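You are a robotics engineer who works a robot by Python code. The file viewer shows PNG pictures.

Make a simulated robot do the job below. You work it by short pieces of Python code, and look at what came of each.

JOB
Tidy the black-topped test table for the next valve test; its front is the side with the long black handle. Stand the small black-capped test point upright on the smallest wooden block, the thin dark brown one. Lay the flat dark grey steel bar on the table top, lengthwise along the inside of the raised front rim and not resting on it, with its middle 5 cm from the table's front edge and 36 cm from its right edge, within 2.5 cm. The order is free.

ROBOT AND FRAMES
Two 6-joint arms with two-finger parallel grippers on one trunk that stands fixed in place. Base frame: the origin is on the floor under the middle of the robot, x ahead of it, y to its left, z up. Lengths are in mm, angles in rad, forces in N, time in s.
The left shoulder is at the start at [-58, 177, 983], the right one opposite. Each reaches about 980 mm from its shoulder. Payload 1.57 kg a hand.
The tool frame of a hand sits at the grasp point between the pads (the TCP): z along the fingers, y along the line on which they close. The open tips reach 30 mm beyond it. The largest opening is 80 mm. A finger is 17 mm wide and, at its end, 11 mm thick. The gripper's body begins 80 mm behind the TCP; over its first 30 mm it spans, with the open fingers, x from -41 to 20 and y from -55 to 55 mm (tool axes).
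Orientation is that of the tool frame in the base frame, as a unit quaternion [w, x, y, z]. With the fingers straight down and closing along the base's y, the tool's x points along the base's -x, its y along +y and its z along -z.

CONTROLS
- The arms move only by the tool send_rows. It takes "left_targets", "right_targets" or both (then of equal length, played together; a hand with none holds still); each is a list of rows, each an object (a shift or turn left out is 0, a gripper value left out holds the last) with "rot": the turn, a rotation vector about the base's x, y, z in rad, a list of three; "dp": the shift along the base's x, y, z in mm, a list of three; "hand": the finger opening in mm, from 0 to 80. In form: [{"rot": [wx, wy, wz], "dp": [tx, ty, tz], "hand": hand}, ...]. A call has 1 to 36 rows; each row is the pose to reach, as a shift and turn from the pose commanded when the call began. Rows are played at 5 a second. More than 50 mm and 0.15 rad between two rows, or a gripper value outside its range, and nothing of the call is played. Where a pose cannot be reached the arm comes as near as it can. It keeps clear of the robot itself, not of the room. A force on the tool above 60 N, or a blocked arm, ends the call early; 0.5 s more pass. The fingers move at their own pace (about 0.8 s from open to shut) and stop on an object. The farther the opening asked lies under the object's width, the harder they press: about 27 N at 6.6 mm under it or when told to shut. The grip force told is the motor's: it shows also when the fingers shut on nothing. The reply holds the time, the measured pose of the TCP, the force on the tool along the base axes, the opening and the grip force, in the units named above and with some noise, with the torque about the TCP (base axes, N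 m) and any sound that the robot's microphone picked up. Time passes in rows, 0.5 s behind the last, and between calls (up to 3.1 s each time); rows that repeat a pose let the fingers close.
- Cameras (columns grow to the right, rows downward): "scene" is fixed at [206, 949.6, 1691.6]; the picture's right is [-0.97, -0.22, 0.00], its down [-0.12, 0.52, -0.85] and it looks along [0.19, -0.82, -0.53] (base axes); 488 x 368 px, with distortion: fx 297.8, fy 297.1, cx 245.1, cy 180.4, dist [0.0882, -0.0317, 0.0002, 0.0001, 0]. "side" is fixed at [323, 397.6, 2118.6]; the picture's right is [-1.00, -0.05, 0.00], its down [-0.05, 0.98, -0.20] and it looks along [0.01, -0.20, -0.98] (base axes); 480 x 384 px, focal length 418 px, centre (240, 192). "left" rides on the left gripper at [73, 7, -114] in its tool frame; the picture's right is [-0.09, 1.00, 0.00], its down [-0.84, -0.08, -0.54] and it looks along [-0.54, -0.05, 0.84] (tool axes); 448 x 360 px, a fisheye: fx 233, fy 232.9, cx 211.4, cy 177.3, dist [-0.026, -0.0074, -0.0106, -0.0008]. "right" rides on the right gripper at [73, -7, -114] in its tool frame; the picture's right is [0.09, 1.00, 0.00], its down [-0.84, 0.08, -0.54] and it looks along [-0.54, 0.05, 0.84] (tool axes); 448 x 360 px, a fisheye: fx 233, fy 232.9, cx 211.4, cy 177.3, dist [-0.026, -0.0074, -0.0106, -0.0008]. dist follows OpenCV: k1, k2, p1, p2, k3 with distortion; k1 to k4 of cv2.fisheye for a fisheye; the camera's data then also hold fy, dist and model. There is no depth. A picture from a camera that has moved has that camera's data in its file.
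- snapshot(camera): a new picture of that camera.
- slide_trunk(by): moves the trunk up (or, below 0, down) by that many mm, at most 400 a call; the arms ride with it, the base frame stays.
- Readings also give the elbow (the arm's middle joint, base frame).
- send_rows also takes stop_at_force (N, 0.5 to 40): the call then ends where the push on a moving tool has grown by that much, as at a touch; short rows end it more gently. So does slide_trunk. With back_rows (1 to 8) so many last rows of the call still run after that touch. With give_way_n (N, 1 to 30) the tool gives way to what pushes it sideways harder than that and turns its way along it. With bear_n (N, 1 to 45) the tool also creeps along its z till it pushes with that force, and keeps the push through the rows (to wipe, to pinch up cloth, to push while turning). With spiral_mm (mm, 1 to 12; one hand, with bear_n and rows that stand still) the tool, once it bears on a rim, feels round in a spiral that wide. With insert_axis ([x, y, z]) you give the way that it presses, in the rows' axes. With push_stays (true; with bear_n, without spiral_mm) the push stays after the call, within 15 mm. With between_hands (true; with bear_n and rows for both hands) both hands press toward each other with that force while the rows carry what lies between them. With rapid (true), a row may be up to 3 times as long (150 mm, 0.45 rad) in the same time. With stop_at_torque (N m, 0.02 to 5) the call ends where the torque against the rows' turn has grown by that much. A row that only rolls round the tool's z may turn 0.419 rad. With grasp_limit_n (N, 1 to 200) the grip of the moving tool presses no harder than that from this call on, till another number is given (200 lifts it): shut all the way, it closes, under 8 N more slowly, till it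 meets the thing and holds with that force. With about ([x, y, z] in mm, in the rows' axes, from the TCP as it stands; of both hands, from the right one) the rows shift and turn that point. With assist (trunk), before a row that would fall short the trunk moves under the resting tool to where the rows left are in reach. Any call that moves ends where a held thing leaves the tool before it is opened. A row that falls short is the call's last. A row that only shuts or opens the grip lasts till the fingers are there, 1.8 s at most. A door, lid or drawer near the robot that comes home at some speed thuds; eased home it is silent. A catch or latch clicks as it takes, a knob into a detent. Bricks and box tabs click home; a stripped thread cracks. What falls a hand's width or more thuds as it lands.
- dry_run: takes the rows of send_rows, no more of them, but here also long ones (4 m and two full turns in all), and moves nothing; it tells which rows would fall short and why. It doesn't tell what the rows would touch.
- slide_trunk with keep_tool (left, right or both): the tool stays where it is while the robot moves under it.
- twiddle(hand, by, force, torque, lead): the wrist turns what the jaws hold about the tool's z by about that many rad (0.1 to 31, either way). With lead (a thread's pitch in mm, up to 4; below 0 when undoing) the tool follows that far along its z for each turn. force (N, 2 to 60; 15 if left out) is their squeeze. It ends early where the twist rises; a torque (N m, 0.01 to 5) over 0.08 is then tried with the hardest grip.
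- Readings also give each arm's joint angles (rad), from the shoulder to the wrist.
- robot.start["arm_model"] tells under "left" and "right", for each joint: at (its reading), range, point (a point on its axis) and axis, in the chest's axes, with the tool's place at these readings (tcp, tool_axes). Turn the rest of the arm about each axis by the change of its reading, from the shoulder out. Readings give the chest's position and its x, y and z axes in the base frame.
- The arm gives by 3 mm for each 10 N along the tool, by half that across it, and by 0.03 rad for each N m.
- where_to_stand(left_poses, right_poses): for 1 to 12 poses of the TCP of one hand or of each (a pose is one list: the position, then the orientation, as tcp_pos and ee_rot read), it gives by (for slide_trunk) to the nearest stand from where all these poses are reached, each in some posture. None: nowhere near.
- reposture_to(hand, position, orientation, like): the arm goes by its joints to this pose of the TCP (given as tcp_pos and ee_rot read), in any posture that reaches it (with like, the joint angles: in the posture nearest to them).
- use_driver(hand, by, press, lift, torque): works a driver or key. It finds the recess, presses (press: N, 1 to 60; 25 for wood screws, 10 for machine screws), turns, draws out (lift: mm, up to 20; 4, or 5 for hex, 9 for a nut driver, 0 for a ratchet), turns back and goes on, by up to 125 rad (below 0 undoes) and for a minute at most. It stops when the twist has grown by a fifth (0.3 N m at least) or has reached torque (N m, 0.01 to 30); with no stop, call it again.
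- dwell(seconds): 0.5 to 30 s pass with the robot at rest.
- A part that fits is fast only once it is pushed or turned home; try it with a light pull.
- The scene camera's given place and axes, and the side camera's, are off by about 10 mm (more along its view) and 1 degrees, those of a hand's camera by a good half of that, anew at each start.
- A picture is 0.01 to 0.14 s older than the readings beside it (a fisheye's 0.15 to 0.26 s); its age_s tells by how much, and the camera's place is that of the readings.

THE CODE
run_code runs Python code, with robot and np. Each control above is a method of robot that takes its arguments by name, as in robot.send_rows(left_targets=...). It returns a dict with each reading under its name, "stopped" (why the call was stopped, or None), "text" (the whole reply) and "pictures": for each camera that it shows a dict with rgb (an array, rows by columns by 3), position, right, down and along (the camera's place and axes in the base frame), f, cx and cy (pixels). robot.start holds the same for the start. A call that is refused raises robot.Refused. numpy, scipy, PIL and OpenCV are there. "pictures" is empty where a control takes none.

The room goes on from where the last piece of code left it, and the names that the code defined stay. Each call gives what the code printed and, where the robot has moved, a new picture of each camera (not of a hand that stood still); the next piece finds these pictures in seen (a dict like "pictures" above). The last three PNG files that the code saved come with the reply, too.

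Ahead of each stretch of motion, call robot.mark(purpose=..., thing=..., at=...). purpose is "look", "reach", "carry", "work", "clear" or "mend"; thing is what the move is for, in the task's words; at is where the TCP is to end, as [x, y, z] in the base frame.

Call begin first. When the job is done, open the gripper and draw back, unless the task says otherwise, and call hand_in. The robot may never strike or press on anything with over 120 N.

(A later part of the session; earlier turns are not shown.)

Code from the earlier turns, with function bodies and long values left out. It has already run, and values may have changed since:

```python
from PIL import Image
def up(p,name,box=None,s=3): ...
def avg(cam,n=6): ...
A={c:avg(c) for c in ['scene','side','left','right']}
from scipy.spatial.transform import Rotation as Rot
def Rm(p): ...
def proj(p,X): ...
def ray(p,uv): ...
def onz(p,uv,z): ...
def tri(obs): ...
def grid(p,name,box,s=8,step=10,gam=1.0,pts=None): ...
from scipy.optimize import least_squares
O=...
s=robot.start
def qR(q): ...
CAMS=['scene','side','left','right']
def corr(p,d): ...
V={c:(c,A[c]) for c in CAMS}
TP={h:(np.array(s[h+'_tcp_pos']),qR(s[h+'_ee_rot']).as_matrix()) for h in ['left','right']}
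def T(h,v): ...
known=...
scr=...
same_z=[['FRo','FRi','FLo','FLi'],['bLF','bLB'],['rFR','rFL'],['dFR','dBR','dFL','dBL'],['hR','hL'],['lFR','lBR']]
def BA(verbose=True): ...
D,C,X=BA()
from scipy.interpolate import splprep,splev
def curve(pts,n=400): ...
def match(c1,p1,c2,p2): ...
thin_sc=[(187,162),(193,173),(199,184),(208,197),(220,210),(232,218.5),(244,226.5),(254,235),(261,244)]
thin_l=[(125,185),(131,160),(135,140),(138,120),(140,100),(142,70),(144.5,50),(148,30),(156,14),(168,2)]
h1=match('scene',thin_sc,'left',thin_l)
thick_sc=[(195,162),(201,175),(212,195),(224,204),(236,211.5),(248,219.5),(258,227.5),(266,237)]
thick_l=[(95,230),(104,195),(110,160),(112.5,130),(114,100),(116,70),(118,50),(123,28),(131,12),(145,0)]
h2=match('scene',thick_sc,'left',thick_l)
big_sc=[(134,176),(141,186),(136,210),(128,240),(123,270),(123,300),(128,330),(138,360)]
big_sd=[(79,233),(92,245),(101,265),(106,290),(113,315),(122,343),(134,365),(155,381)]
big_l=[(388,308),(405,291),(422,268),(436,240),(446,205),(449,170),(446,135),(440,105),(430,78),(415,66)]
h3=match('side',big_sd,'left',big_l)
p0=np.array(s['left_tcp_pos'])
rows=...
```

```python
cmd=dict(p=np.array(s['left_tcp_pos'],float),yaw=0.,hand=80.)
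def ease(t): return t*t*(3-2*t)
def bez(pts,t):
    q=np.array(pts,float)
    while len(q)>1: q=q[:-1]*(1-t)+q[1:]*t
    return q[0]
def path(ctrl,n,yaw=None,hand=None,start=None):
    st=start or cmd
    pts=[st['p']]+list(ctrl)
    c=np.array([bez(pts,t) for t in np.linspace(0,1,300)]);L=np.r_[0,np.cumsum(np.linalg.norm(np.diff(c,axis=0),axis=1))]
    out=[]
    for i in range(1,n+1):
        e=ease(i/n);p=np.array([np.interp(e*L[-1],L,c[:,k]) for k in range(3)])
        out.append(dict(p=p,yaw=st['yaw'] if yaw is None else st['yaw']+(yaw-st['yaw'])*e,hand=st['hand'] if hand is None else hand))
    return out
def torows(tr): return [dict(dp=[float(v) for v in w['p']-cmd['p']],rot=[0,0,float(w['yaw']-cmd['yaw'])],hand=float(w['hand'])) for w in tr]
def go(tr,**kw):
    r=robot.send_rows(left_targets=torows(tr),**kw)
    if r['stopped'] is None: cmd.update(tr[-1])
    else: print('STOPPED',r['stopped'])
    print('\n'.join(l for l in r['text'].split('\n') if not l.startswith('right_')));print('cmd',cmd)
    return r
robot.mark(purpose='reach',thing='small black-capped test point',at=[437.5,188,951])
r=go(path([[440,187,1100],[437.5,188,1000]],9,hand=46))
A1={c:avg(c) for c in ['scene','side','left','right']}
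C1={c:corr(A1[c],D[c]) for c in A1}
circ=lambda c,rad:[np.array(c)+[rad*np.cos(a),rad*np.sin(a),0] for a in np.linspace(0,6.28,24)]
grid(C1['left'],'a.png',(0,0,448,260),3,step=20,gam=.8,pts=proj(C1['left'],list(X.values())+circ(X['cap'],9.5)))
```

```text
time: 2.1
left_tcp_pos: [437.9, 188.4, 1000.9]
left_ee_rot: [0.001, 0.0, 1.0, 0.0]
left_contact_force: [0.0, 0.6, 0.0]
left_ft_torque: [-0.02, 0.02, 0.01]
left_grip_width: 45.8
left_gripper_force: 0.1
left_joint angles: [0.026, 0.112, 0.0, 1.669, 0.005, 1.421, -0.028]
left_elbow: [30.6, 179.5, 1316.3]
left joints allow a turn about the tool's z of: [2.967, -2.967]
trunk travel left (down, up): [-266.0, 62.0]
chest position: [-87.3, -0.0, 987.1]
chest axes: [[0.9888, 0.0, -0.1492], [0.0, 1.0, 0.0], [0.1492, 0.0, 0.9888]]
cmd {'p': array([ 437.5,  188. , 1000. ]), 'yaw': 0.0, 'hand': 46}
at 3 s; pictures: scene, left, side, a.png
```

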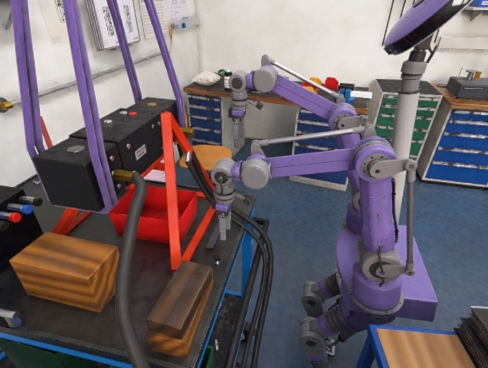

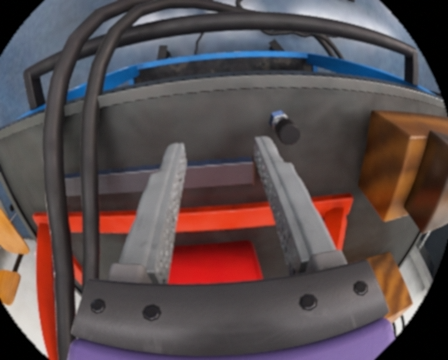

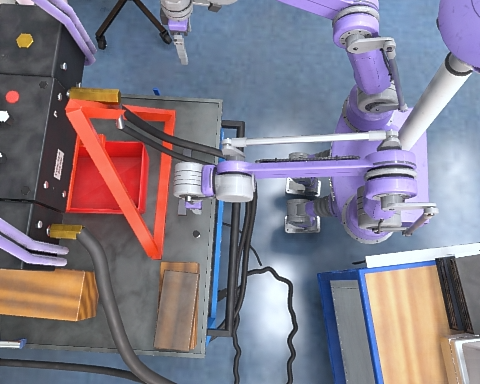

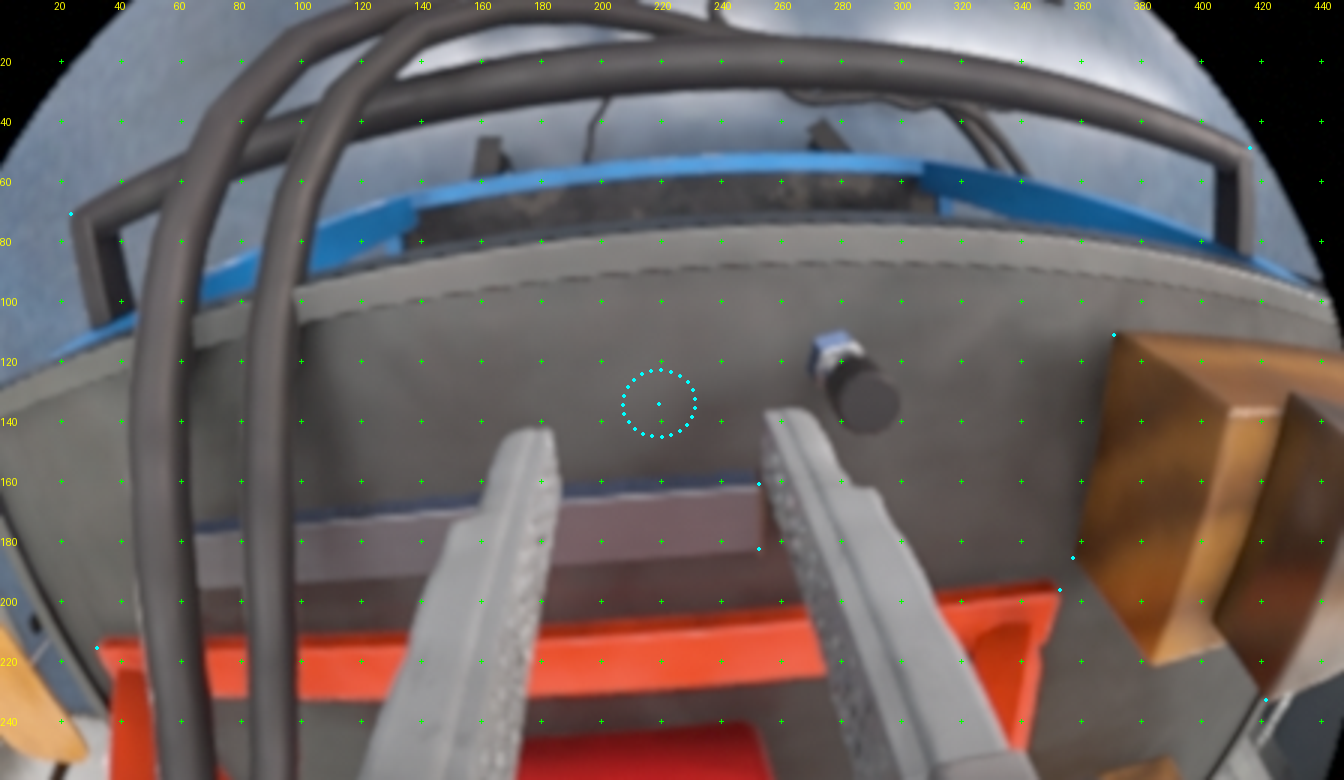

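```python
grid(C1['left'],'a.png',(240,90,320,170),14,step=10,gam=.8)
grid(C1['side'],'b.png',(150,85,260,255),7,step=10,gam=.9)
ims=[]
grid(C1['right'],'c1.png',(385,95,425,135),16,step=5,gam=.8)
grid(C1['scene'],'c2.png',(200,235,240,275),16,step=5,gam=.6)
im=Image.new('RGB',(1280,640));im.paste(Image.open('c1.png'),(0,0));im.paste(Image.open('c2.png'),(640,0))
import os;os.remove('c1.png');os.remove('c2.png')
im.save('c.png');Image.open('a.png').copy().save('a.png');Image.open('b.png').copy().save('b.png')
```

```text
at 3 s; pictures: c.png, a.png, b.png
```

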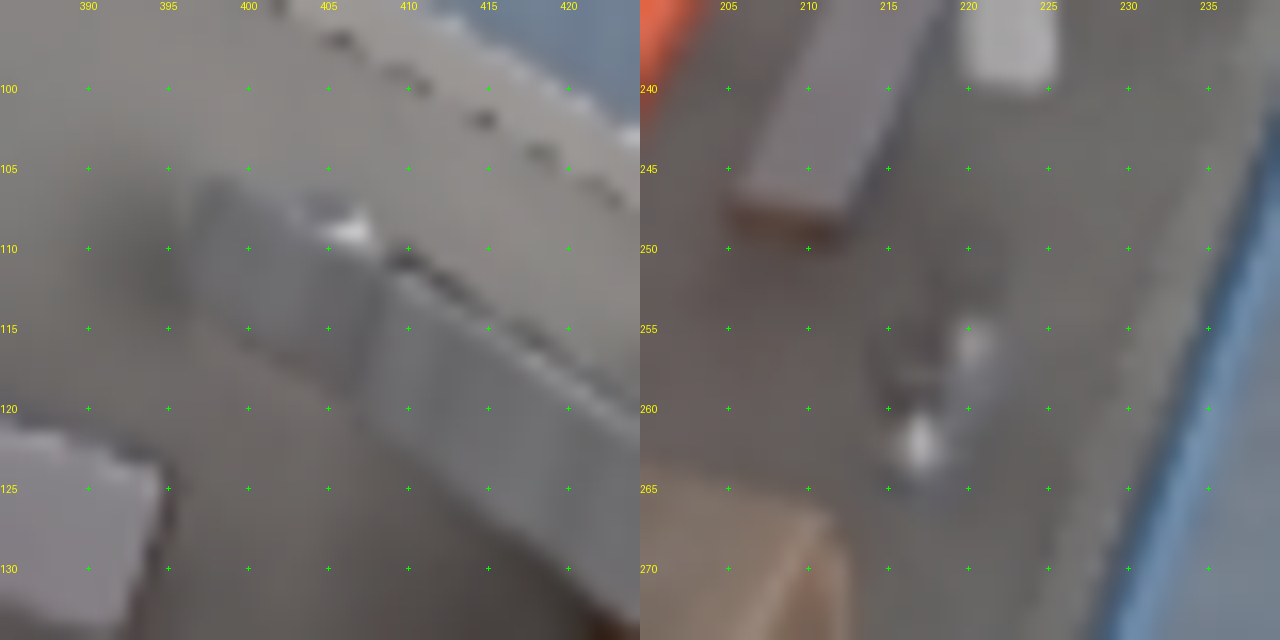

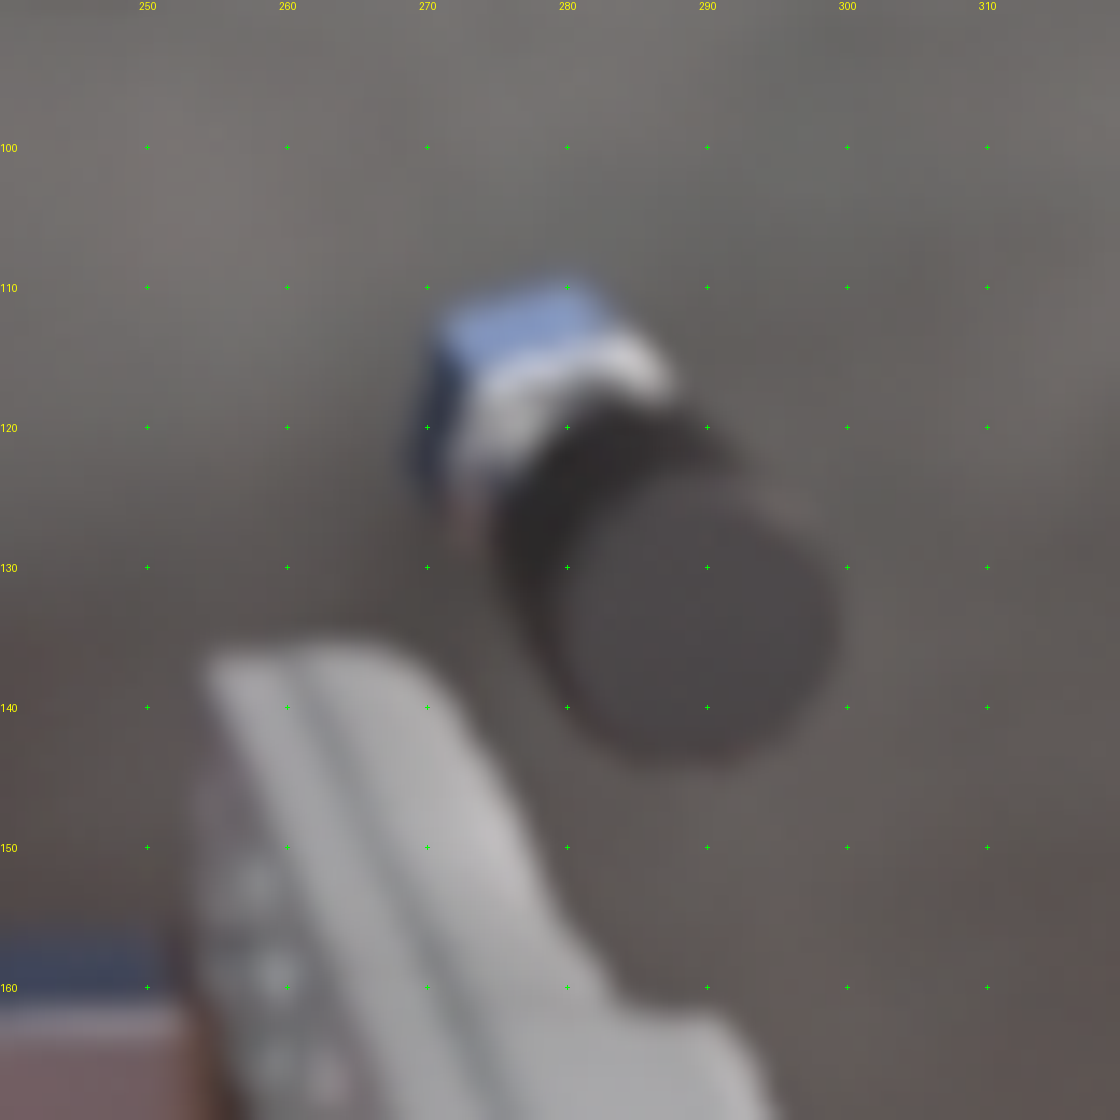

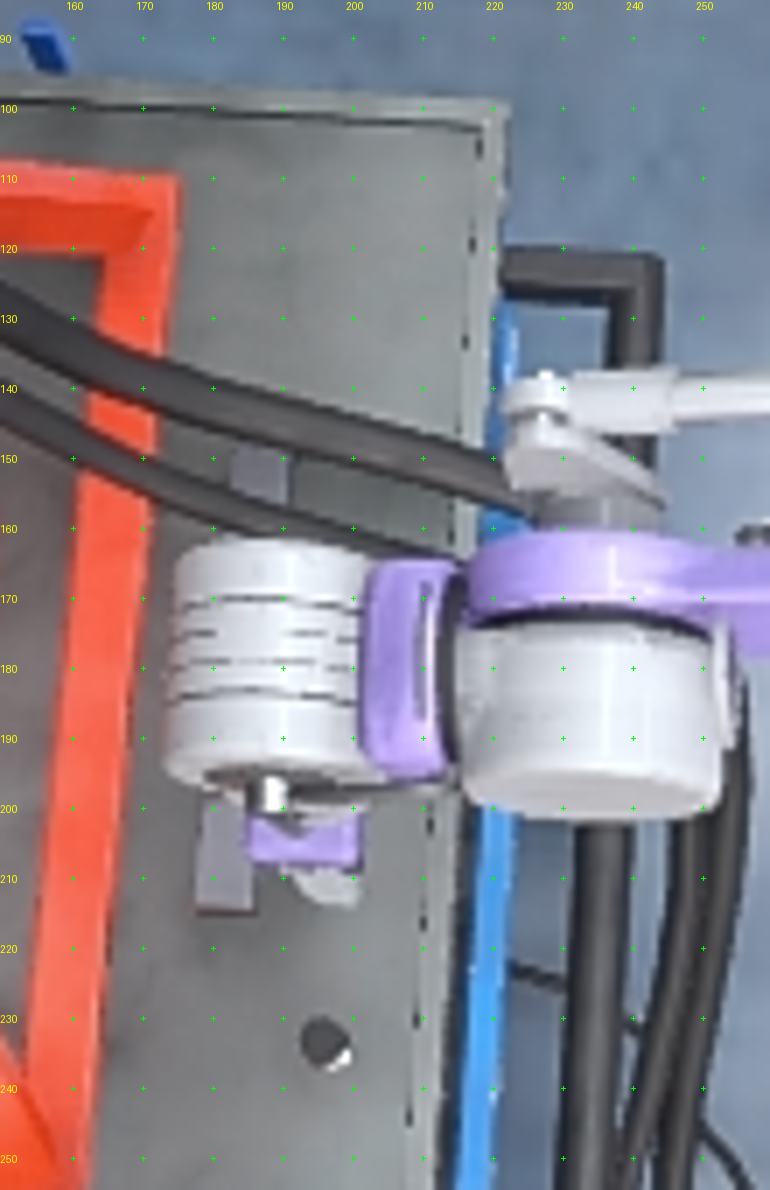

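```python
print('side',onz(C1['side'],(195.7,233.2),941.5),'left',onz(C1['left'],(289.5,133.7),941.5))
A2={c:avg(c) for c in ['scene','side','left','right']}
C2={c:corr(A2[c],D[c]) for c in A2}
grid(C2['left'],'a.png',(240,90,340,170),12,step=10,gam=.8)
grid(C2['side'],'b.png',(170,195,230,265),14,step=10,gam=.9)
grid(C2['scene'],'c.png',(200,235,240,275),20,step=5,gam=.6)
print(A1['left']['position'],A2['left']['position'],seen['left']['position'])
```

```text
side [442.6  273.13 941.5 ] left [440.47 245.16 941.5 ]
[ 364.8  194.4 1116.9] [ 364.8  194.4 1116.9] [ 364.8  194.4 1116.9]
at 3 s; pictures: a.png, b.png, c.png
```

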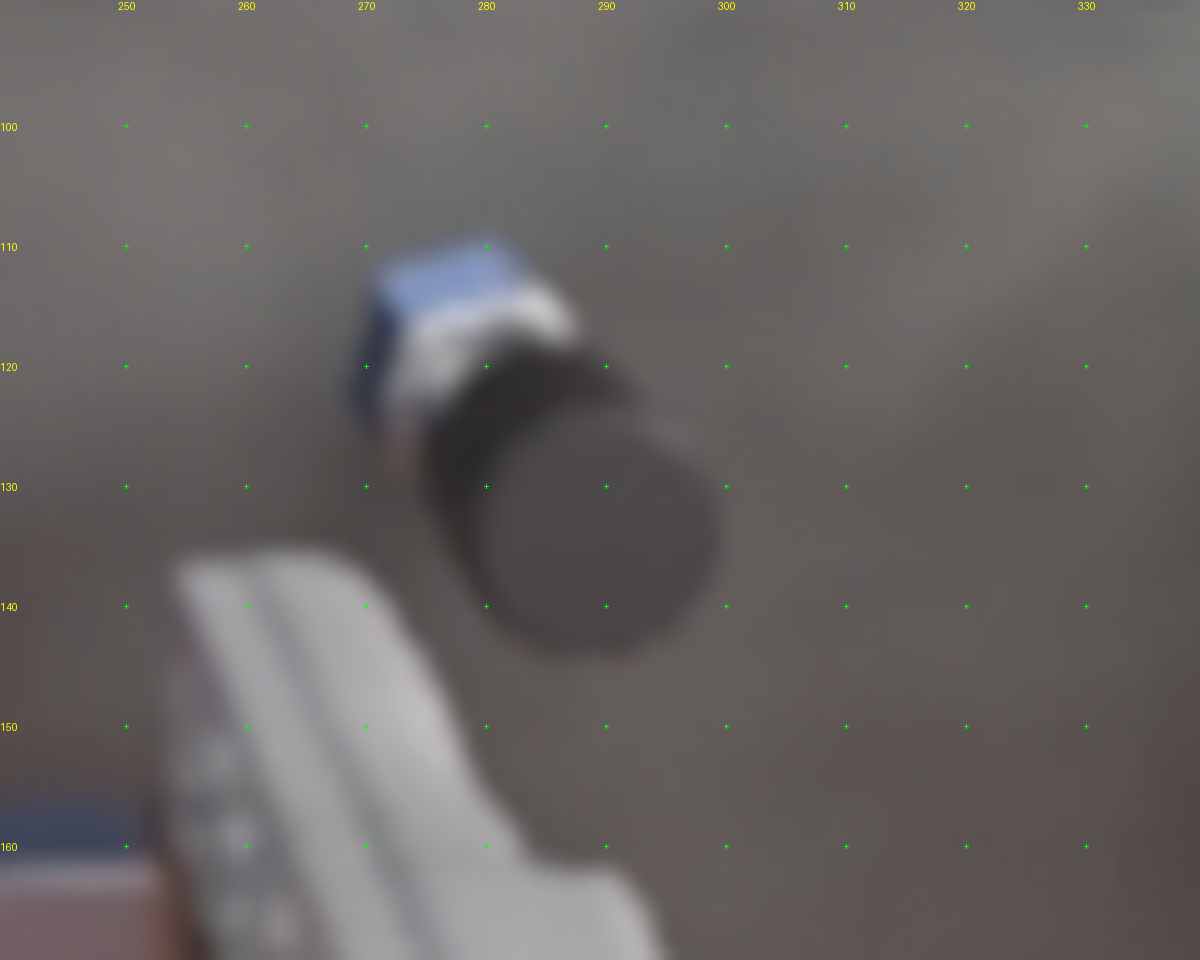

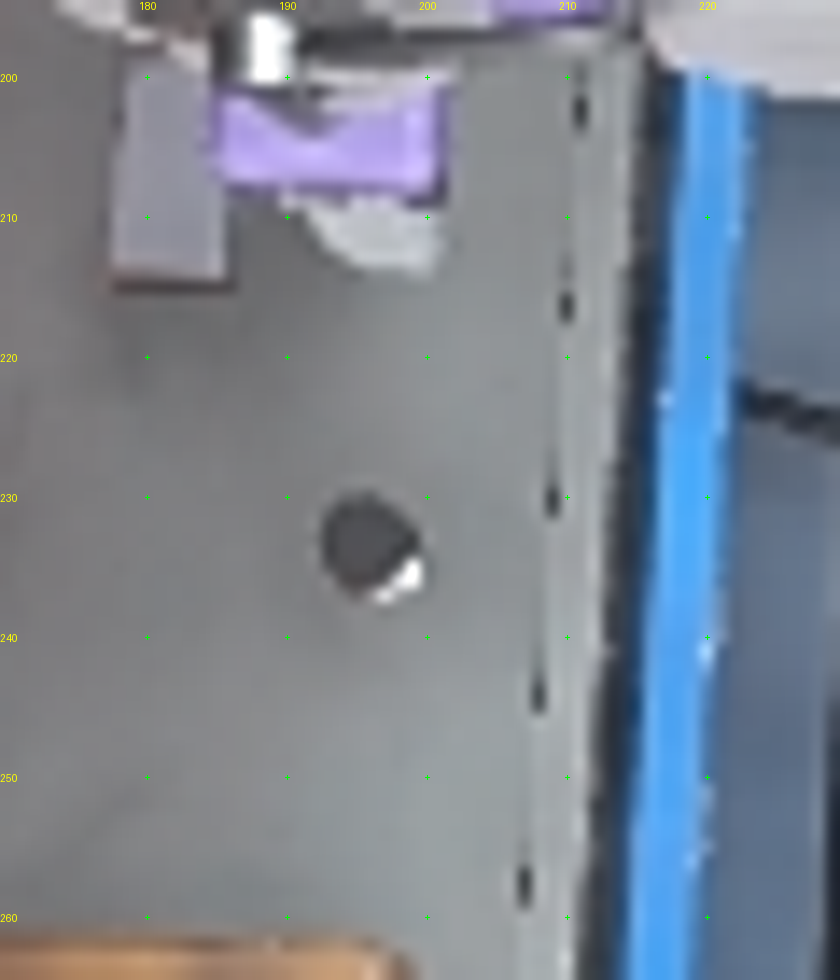

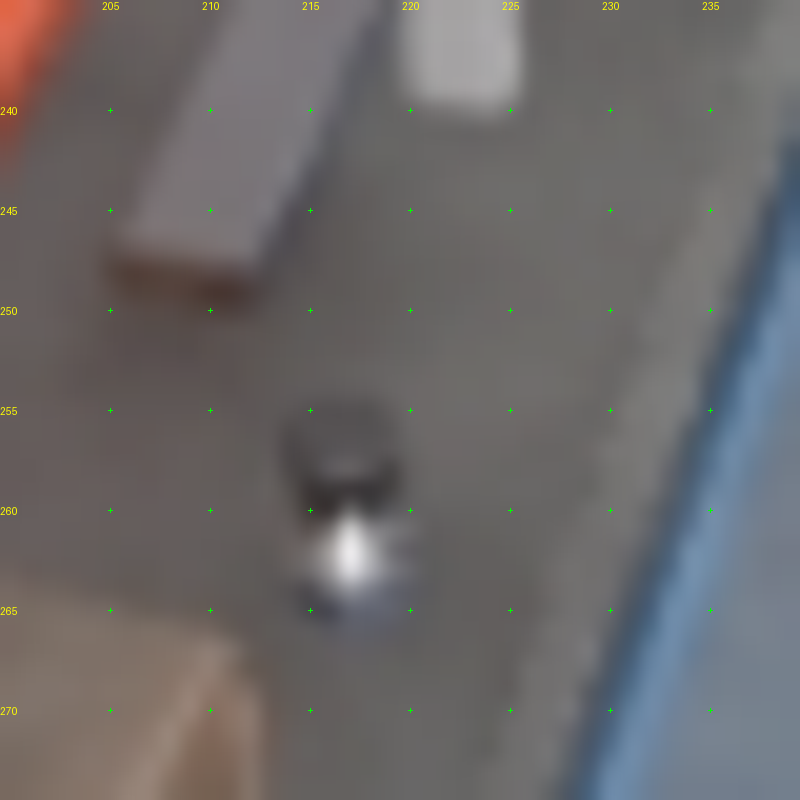

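```python
print(onz(C2['side'],(195.7,233.2),941.5),onz(C2['scene'],(216.7,256.3),941.5),[ (c,A2[c]['age_s']) for c in A2])
robot.mark(purpose='reach',thing='small black-capped test point',at=[442.6,273,951])
r=go(path([[442.6,273,994]],5))
A3={c:avg(c) for c in ['scene','side','left','right']}
C3={c:corr(A3[c],D[c]) for c in A3}
grid(C3['left'],'a.png',(150,90,310,210),8,step=10,gam=.8,pts=proj(C3['left'],circ([442.6,273,941.5],9.5)))
grid(C3['scene'],'c.png',(195,230,245,280),16,step=5,gam=.6,pts=proj(C3['scene'],circ([442.6,273,941.5],9.5)))
```

```text
[442.6  273.13 941.5 ] [442.17 272.23 941.5 ] [('scene', 0.027), ('side', 0.02), ('left', 0.224), ('right', 0.21)]
time: 4.0
left_tcp_pos: [441.9, 273.9, 996.1]
left_ee_rot: [0.0, 0.0, 1.0, -0.001]
left_contact_force: [1.4, -0.3, 0.3]
left_ft_torque: [0.02, -0.03, -0.01]
left_grip_width: 45.8
left_gripper_force: 0.0
left_joint angles: [0.208, 0.159, 0.0, 1.677, 0.033, 1.424, -0.211]
left_elbow: [43.8, 186.2, 1310.4]
left joints allow a turn about the tool's z of: [2.793, -3.142]
trunk travel left (down, up): [-266.0, 62.0]
chest position: [-87.4, -0.0, 987.1]
chest axes: [[0.9888, 0.0, -0.1491], [0.0, 1.0, 0.0], [0.1491, 0.0, 0.9888]]
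cmd {'p': array([442.6, 273. , 994. ]), 'yaw': 0.0, 'hand': 46}
at 4 s; pictures: scene, left, side, a.png, c.png
```

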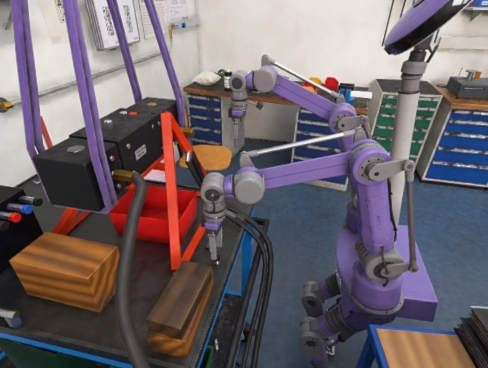

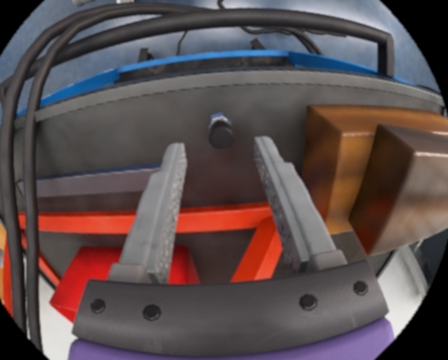

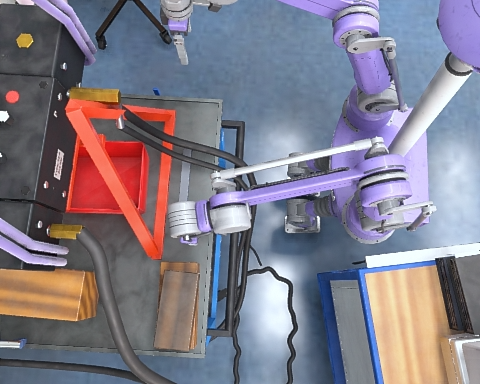

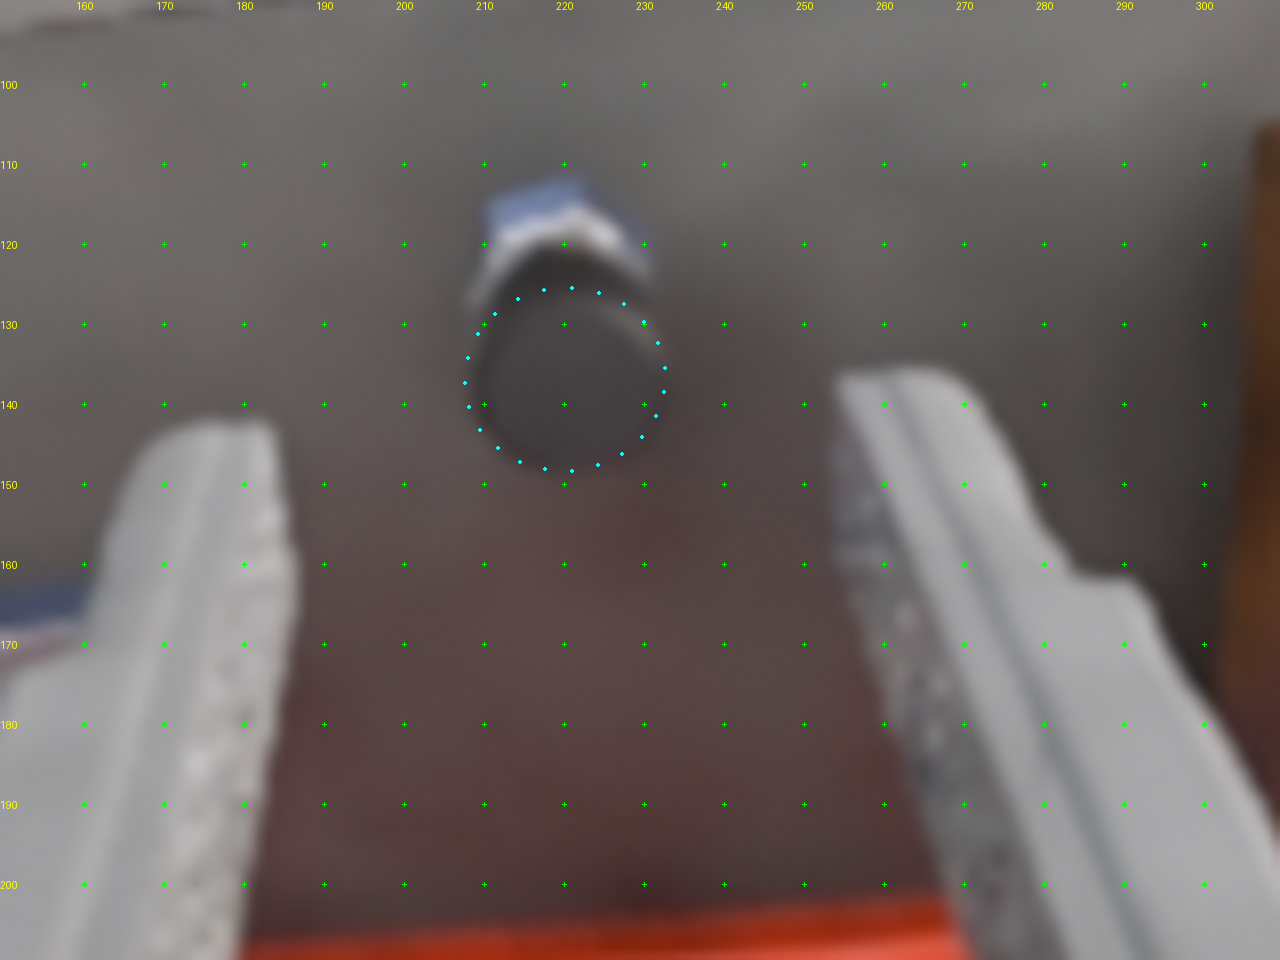

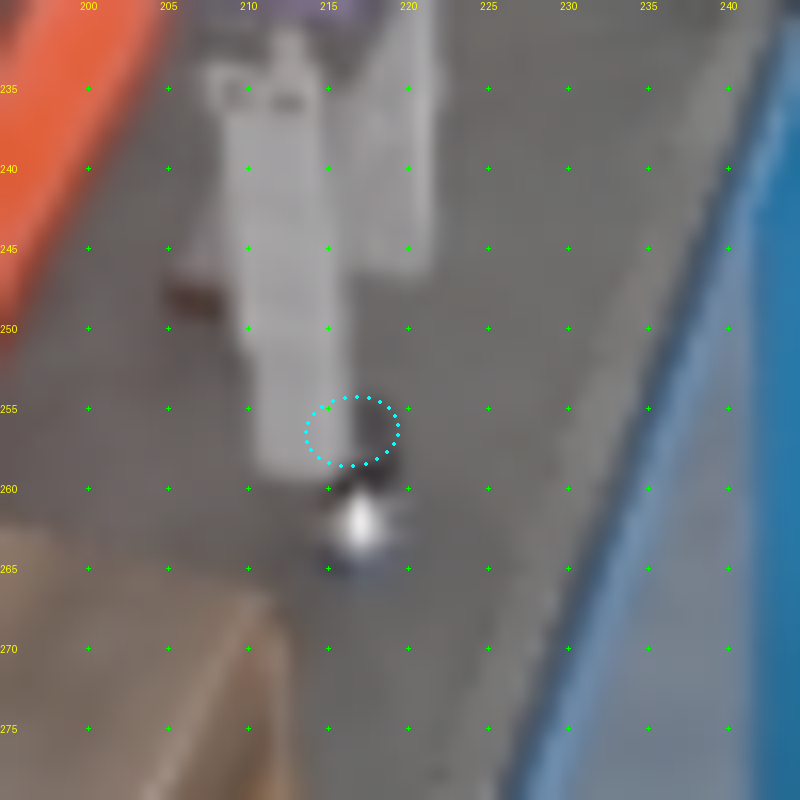

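```python
robot.mark(purpose='reach',thing='small black-capped test point',at=[442.8,273,950])
tr=path([[442.8,273,950]],4)
tr+=[dict(tr[-1],hand=0)]
r=go(tr,grasp_limit_n=15)
A4={c:avg(c) for c in ['scene','left']}
C4={c:corr(A4[c],D[c]) for c in A4}
grid(C4['left'],'a.png',(150,110,310,230),8,step=10,gam=.8,pts=proj(C4['left'],circ([442.6,273,941.5],9.5)))
grid(C4['scene'],'c.png',(195,230,245,280),16,step=5,gam=.6)
```

```text
time: 6.8
left_tcp_pos: [442.3, 273.9, 951.9]
left_ee_rot: [0.001, 0.0, 1.0, 0.0]
left_contact_force: [0.3, -0.3, 0.7]
left_ft_torque: [0.04, 0.01, 0.03]
left_grip_width: 18.3
left_gripper_force: 12.5
left_joint angles: [0.206, 0.199, 0.0, 1.81, 0.031, 1.424, -0.208]
left_elbow: [57.0, 189.5, 1305.3]
left joints allow a turn about the tool's z of: [2.793, -3.142]
trunk travel left (down, up): [-266.0, 62.0]
chest position: [-87.3, -0.0, 987.1]
chest axes: [[0.9888, 0.0, -0.1492], [0.0, 1.0, 0.0], [0.1492, 0.0, 0.9888]]
cmd {'p': array([442.8, 273. , 950. ]), 'yaw': 0.0, 'hand': 0}
at 7 s; pictures: scene, left, side, a.png, c.png
```

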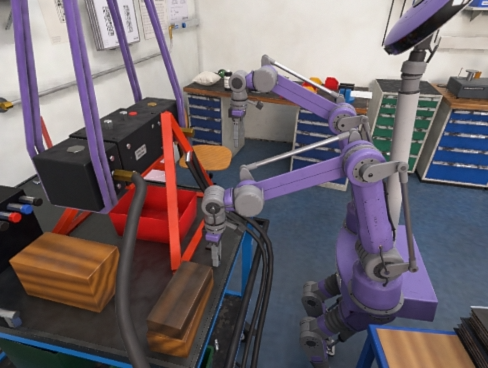

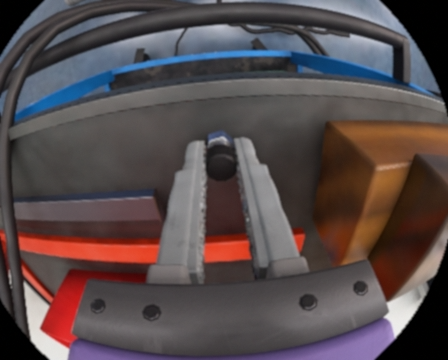

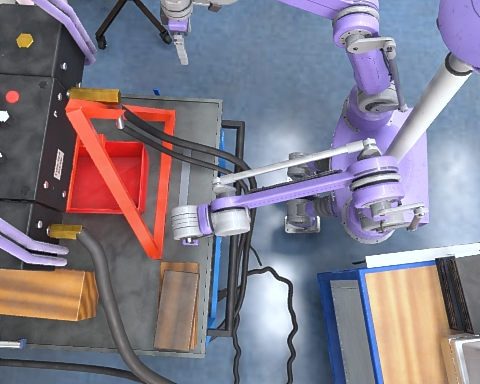

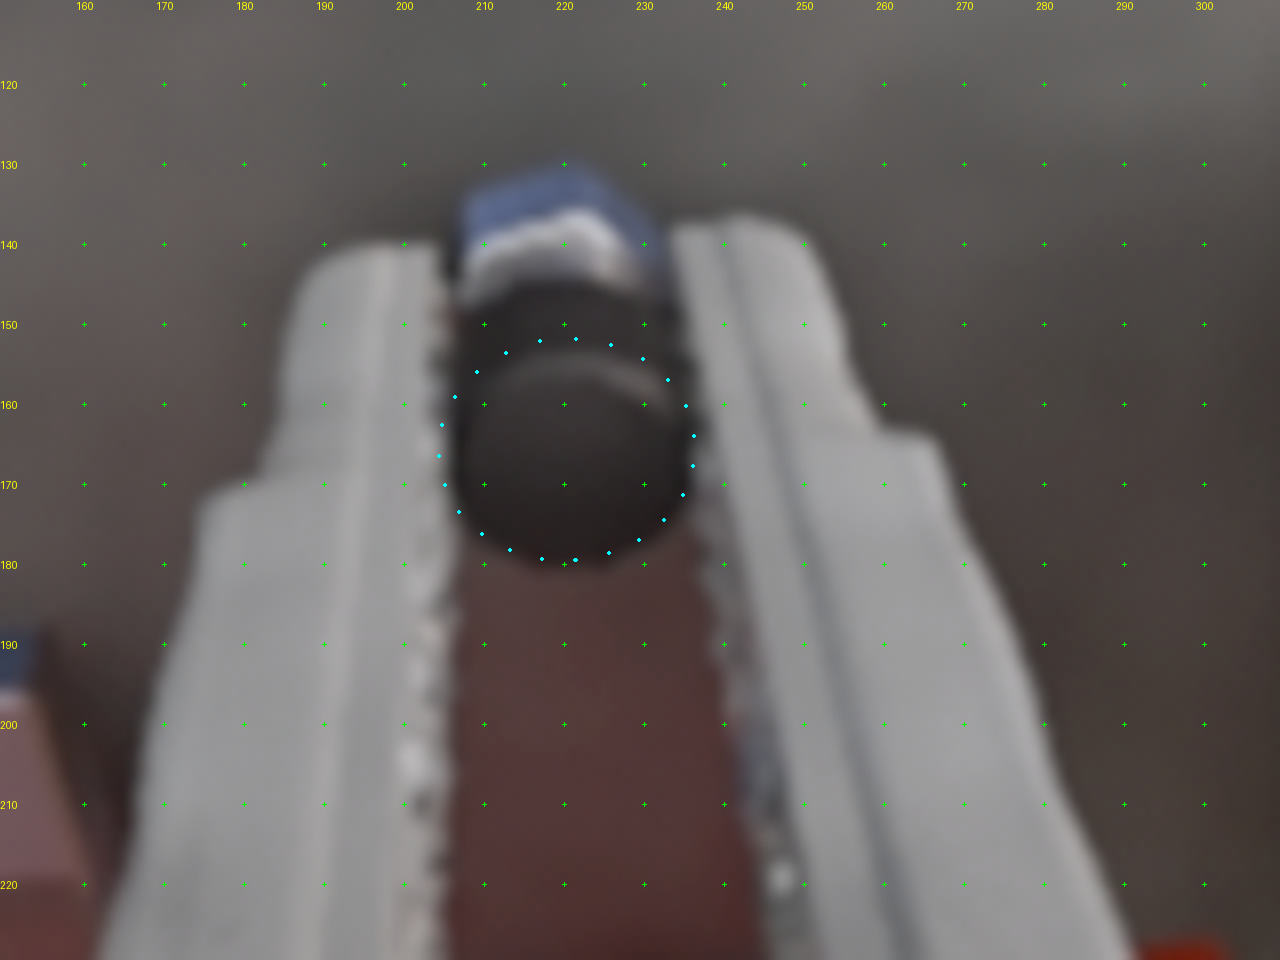

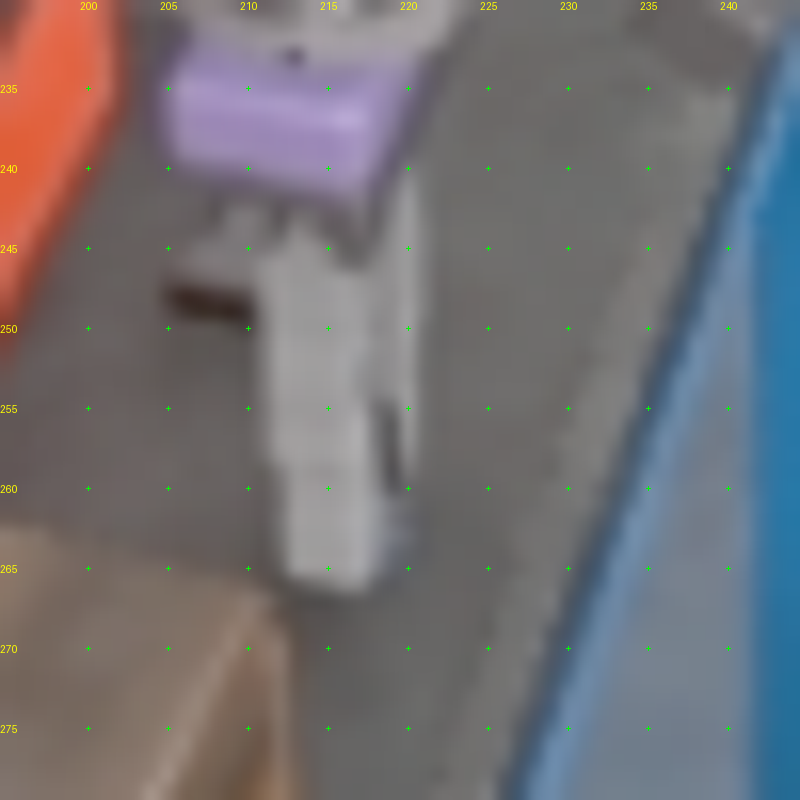

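```python
tr=path([[442.8,273,1110],[448,285,1130],[469,470,1135],[469,470,1074]],12)
for w in tr: print(w['p'])
assert all(w['p'][2]>1085 for w in tr[:-3] if w['p'][1]>325)
robot.mark(purpose='carry',thing='small black-capped test point',at=[469,470,1063])
r=go(tr)
A5={c:avg(c) for c in ['scene','left','side']}
C5={c:corr(A5[c],D[c]) for c in A5}
grid(C5['left'],'a.png',(60,50,380,260),4,step=10,gam=.8,pts=proj(C5['left'],list(X.values())))
grid(C5['side'],'b.png',(150,85,260,255),7,step=10,gam=.9,pts=proj(C5['side'],list(X.values())))
grid(C5['scene'],'c.png',(135,240,235,350),10,step=10,gam=.6,pts=proj(C5['scene'],list(X.values())))
```

```text
[442.8  273.01 956.71]
[442.86 273.17 975.27]
[ 443.11  274.14 1003.29]
[ 443.92  278.06 1038.18]
[ 446.1   290.95 1075.65]
[ 450.48  320.95 1104.25]
[ 455.8   360.98 1115.91]
[ 460.75  400.47 1116.11]
[ 464.86  434.55 1108.9 ]
[ 467.73  458.98 1095.8 ]
[ 468.9   469.13 1080.64]
[ 469.  470. 1074.]
time: 9.5
left_tcp_pos: [467.7, 472.8, 1073.4]
left_ee_rot: [0.001, 0.0, 1.0, 0.0]
left_contact_force: [0.1, -0.4, -0.9]
left_ft_torque: [0.02, -0.02, -0.01]
left_grip_width: 18.3
left_gripper_force: 13.0
left_joint angles: [0.559, 0.452, 0.0, 1.325, 0.08, 1.443, -0.564]
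left_elbow: [114.9, 256.5, 1267.9]
left joints allow a turn about the tool's z of: [2.443, -3.491]
trunk travel left (down, up): [-266.0, 62.0]
chest position: [-87.3, -0.0, 987.1]
chest axes: [[0.9888, 0.0, -0.1492], [0.0, 1.0, 0.0], [0.1492, 0.0, 0.9888]]
cmd {'p': array([ 469.,  470., 1074.]), 'yaw': 0.0, 'hand': 0}
at 10 s; pictures: scene, left, side, a.png, b.png, c.png
```

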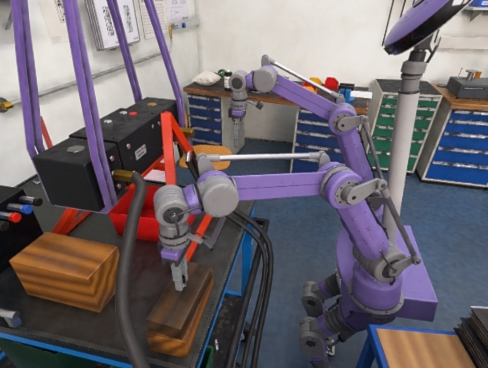

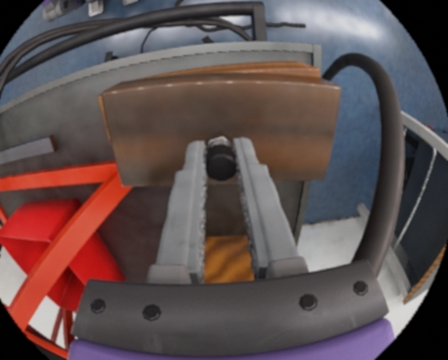

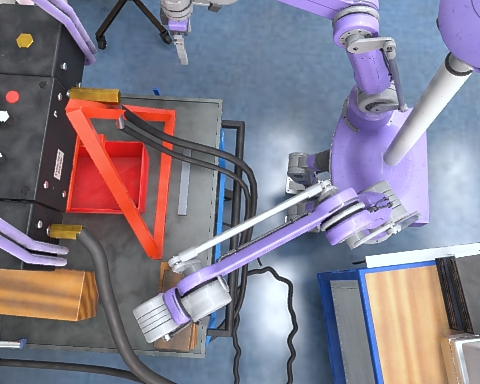

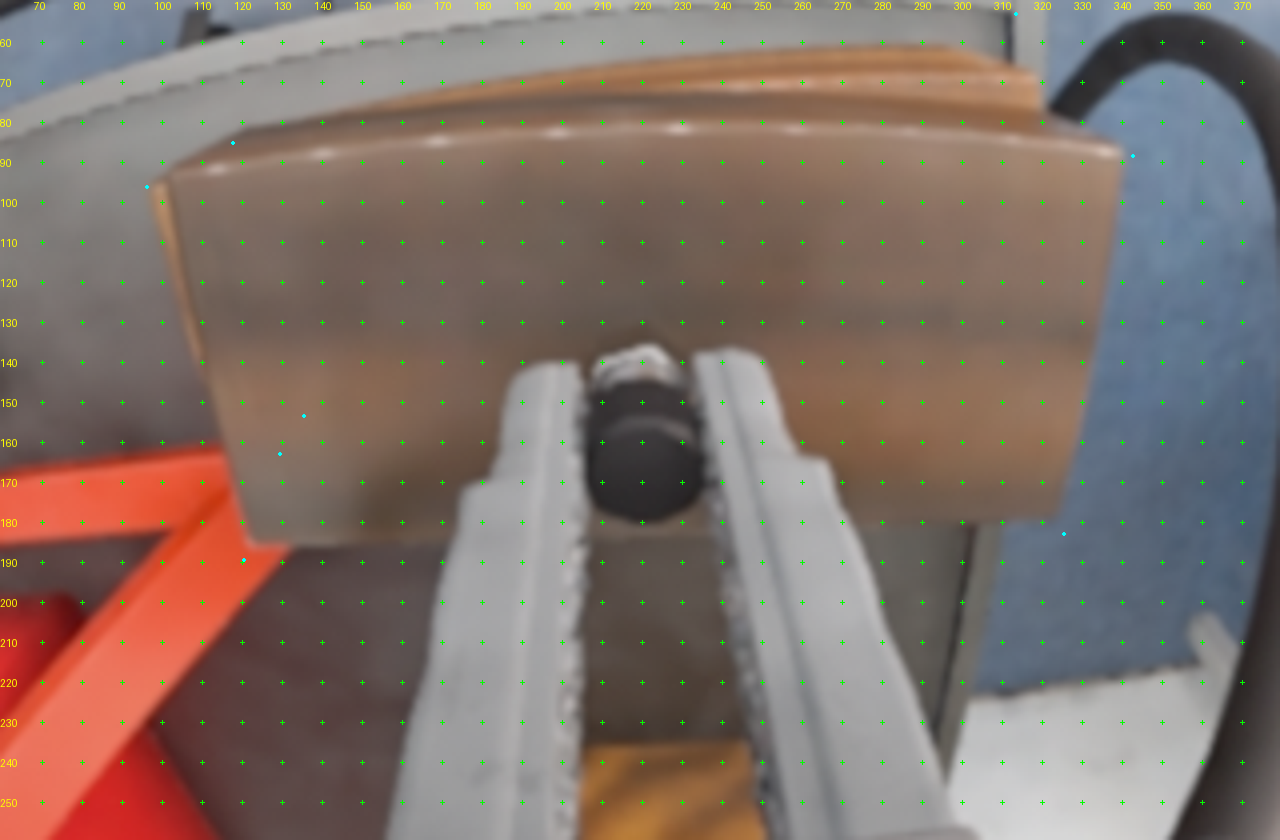

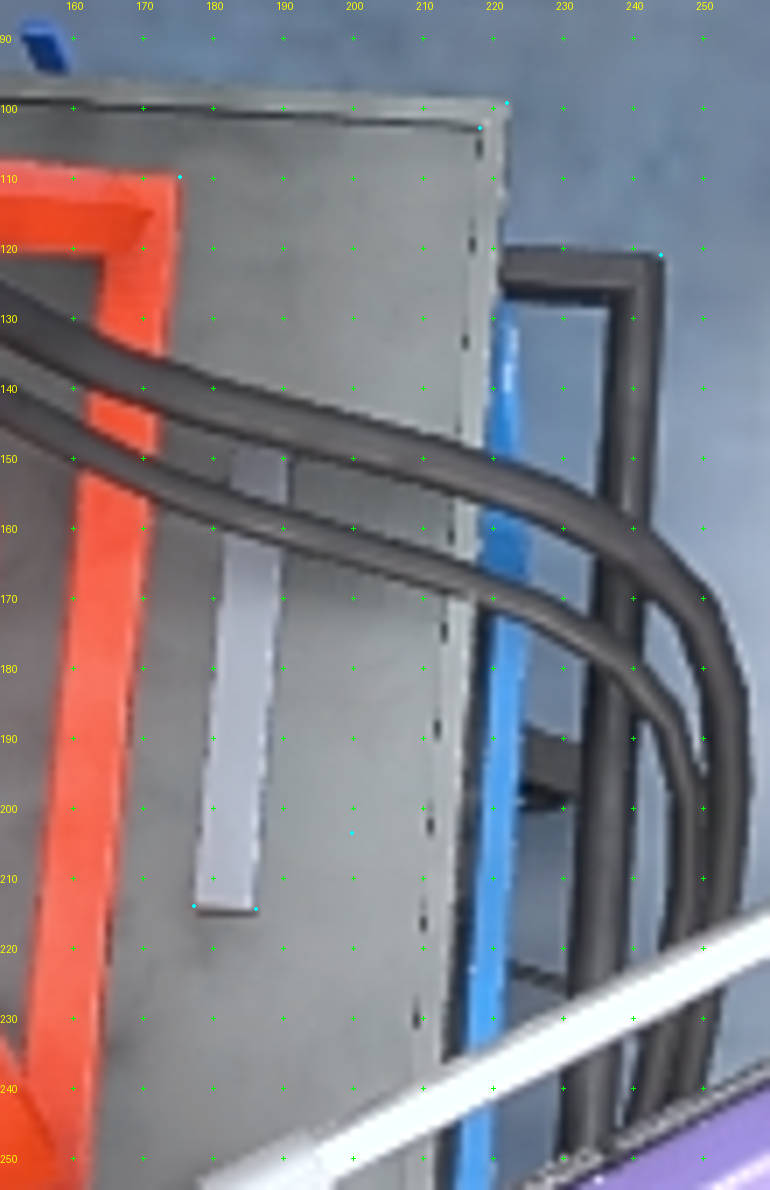

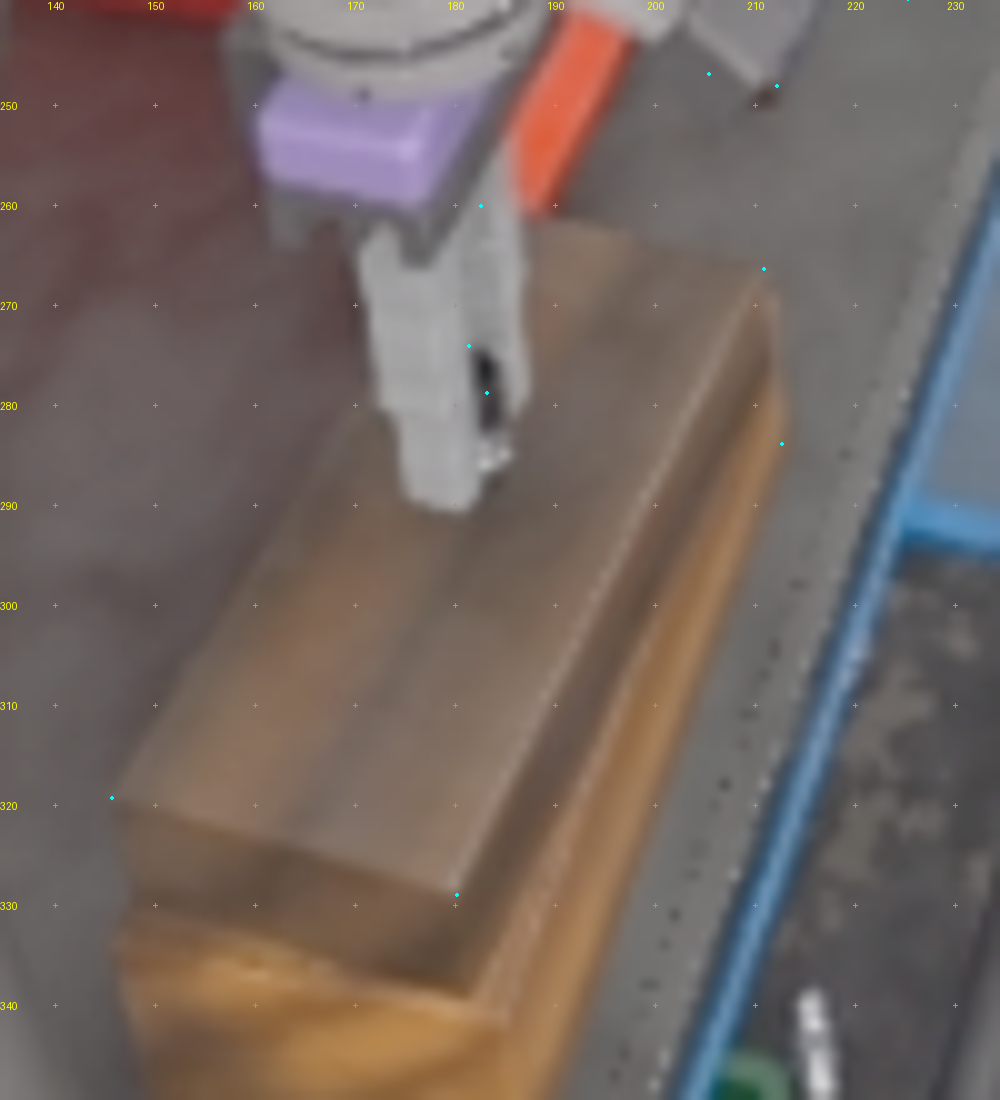

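```python
robot.mark(purpose='carry',thing='small black-capped test point',at=[469,470,1061])
zs=[1071,1068,1066,1064.5,1063,1061.5,1060,1058.5,1057,1055.5,1054]
tr=[dict(p=np.array([469,470,z]),yaw=0.,hand=0) for z in zs]
r=go(tr,stop_at_force=3)
A6={c:avg(c) for c in ['scene','left']}
C6={c:corr(A6[c],D[c]) for c in A6}
grid(C6['left'],'a.png',(80,60,360,220),5,step=10,gam=.8,pts=proj(C6['left'],list(X.values())))
```

```text
STOPPED stopped in row 5 (left hand): the force on the tool changed by as much as was asked; the commanded pose now lies on the row's line, as far along as the tool got
time: 11.0
left_tcp_pos: [467.4, 470.5, 1066.9]
left_ee_rot: [0.001, 0.0, 1.0, 0.0]
left_contact_force: [0.2, 0.1, 0.1]
left_ft_torque: [-0.01, -0.02, 0.03]
left_grip_width: 18.3
left_gripper_force: 13.1
left_joint angles: [0.555, 0.449, 0.0, 1.349, 0.08, 1.443, -0.56]
left_elbow: [115.3, 252.4, 1270.6]
left joints allow a turn about the tool's z of: [2.443, -3.491]
trunk travel left (down, up): [-266.0, 62.0]
chest position: [-87.3, -0.0, 987.1]
chest axes: [[0.9888, 0.0, -0.1492], [0.0, 1.0, 0.0], [0.1492, 0.0, 0.9888]]
stopped in row 5 (left hand): the force on the tool changed by as much as was asked; the commanded pose now lies on the row's line, as far along as the tool got
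cmd {'p': array([ 469.,  470., 1074.]), 'yaw': 0.0, 'hand': 0}
at 11 s; pictures: scene, left, side, a.png
```

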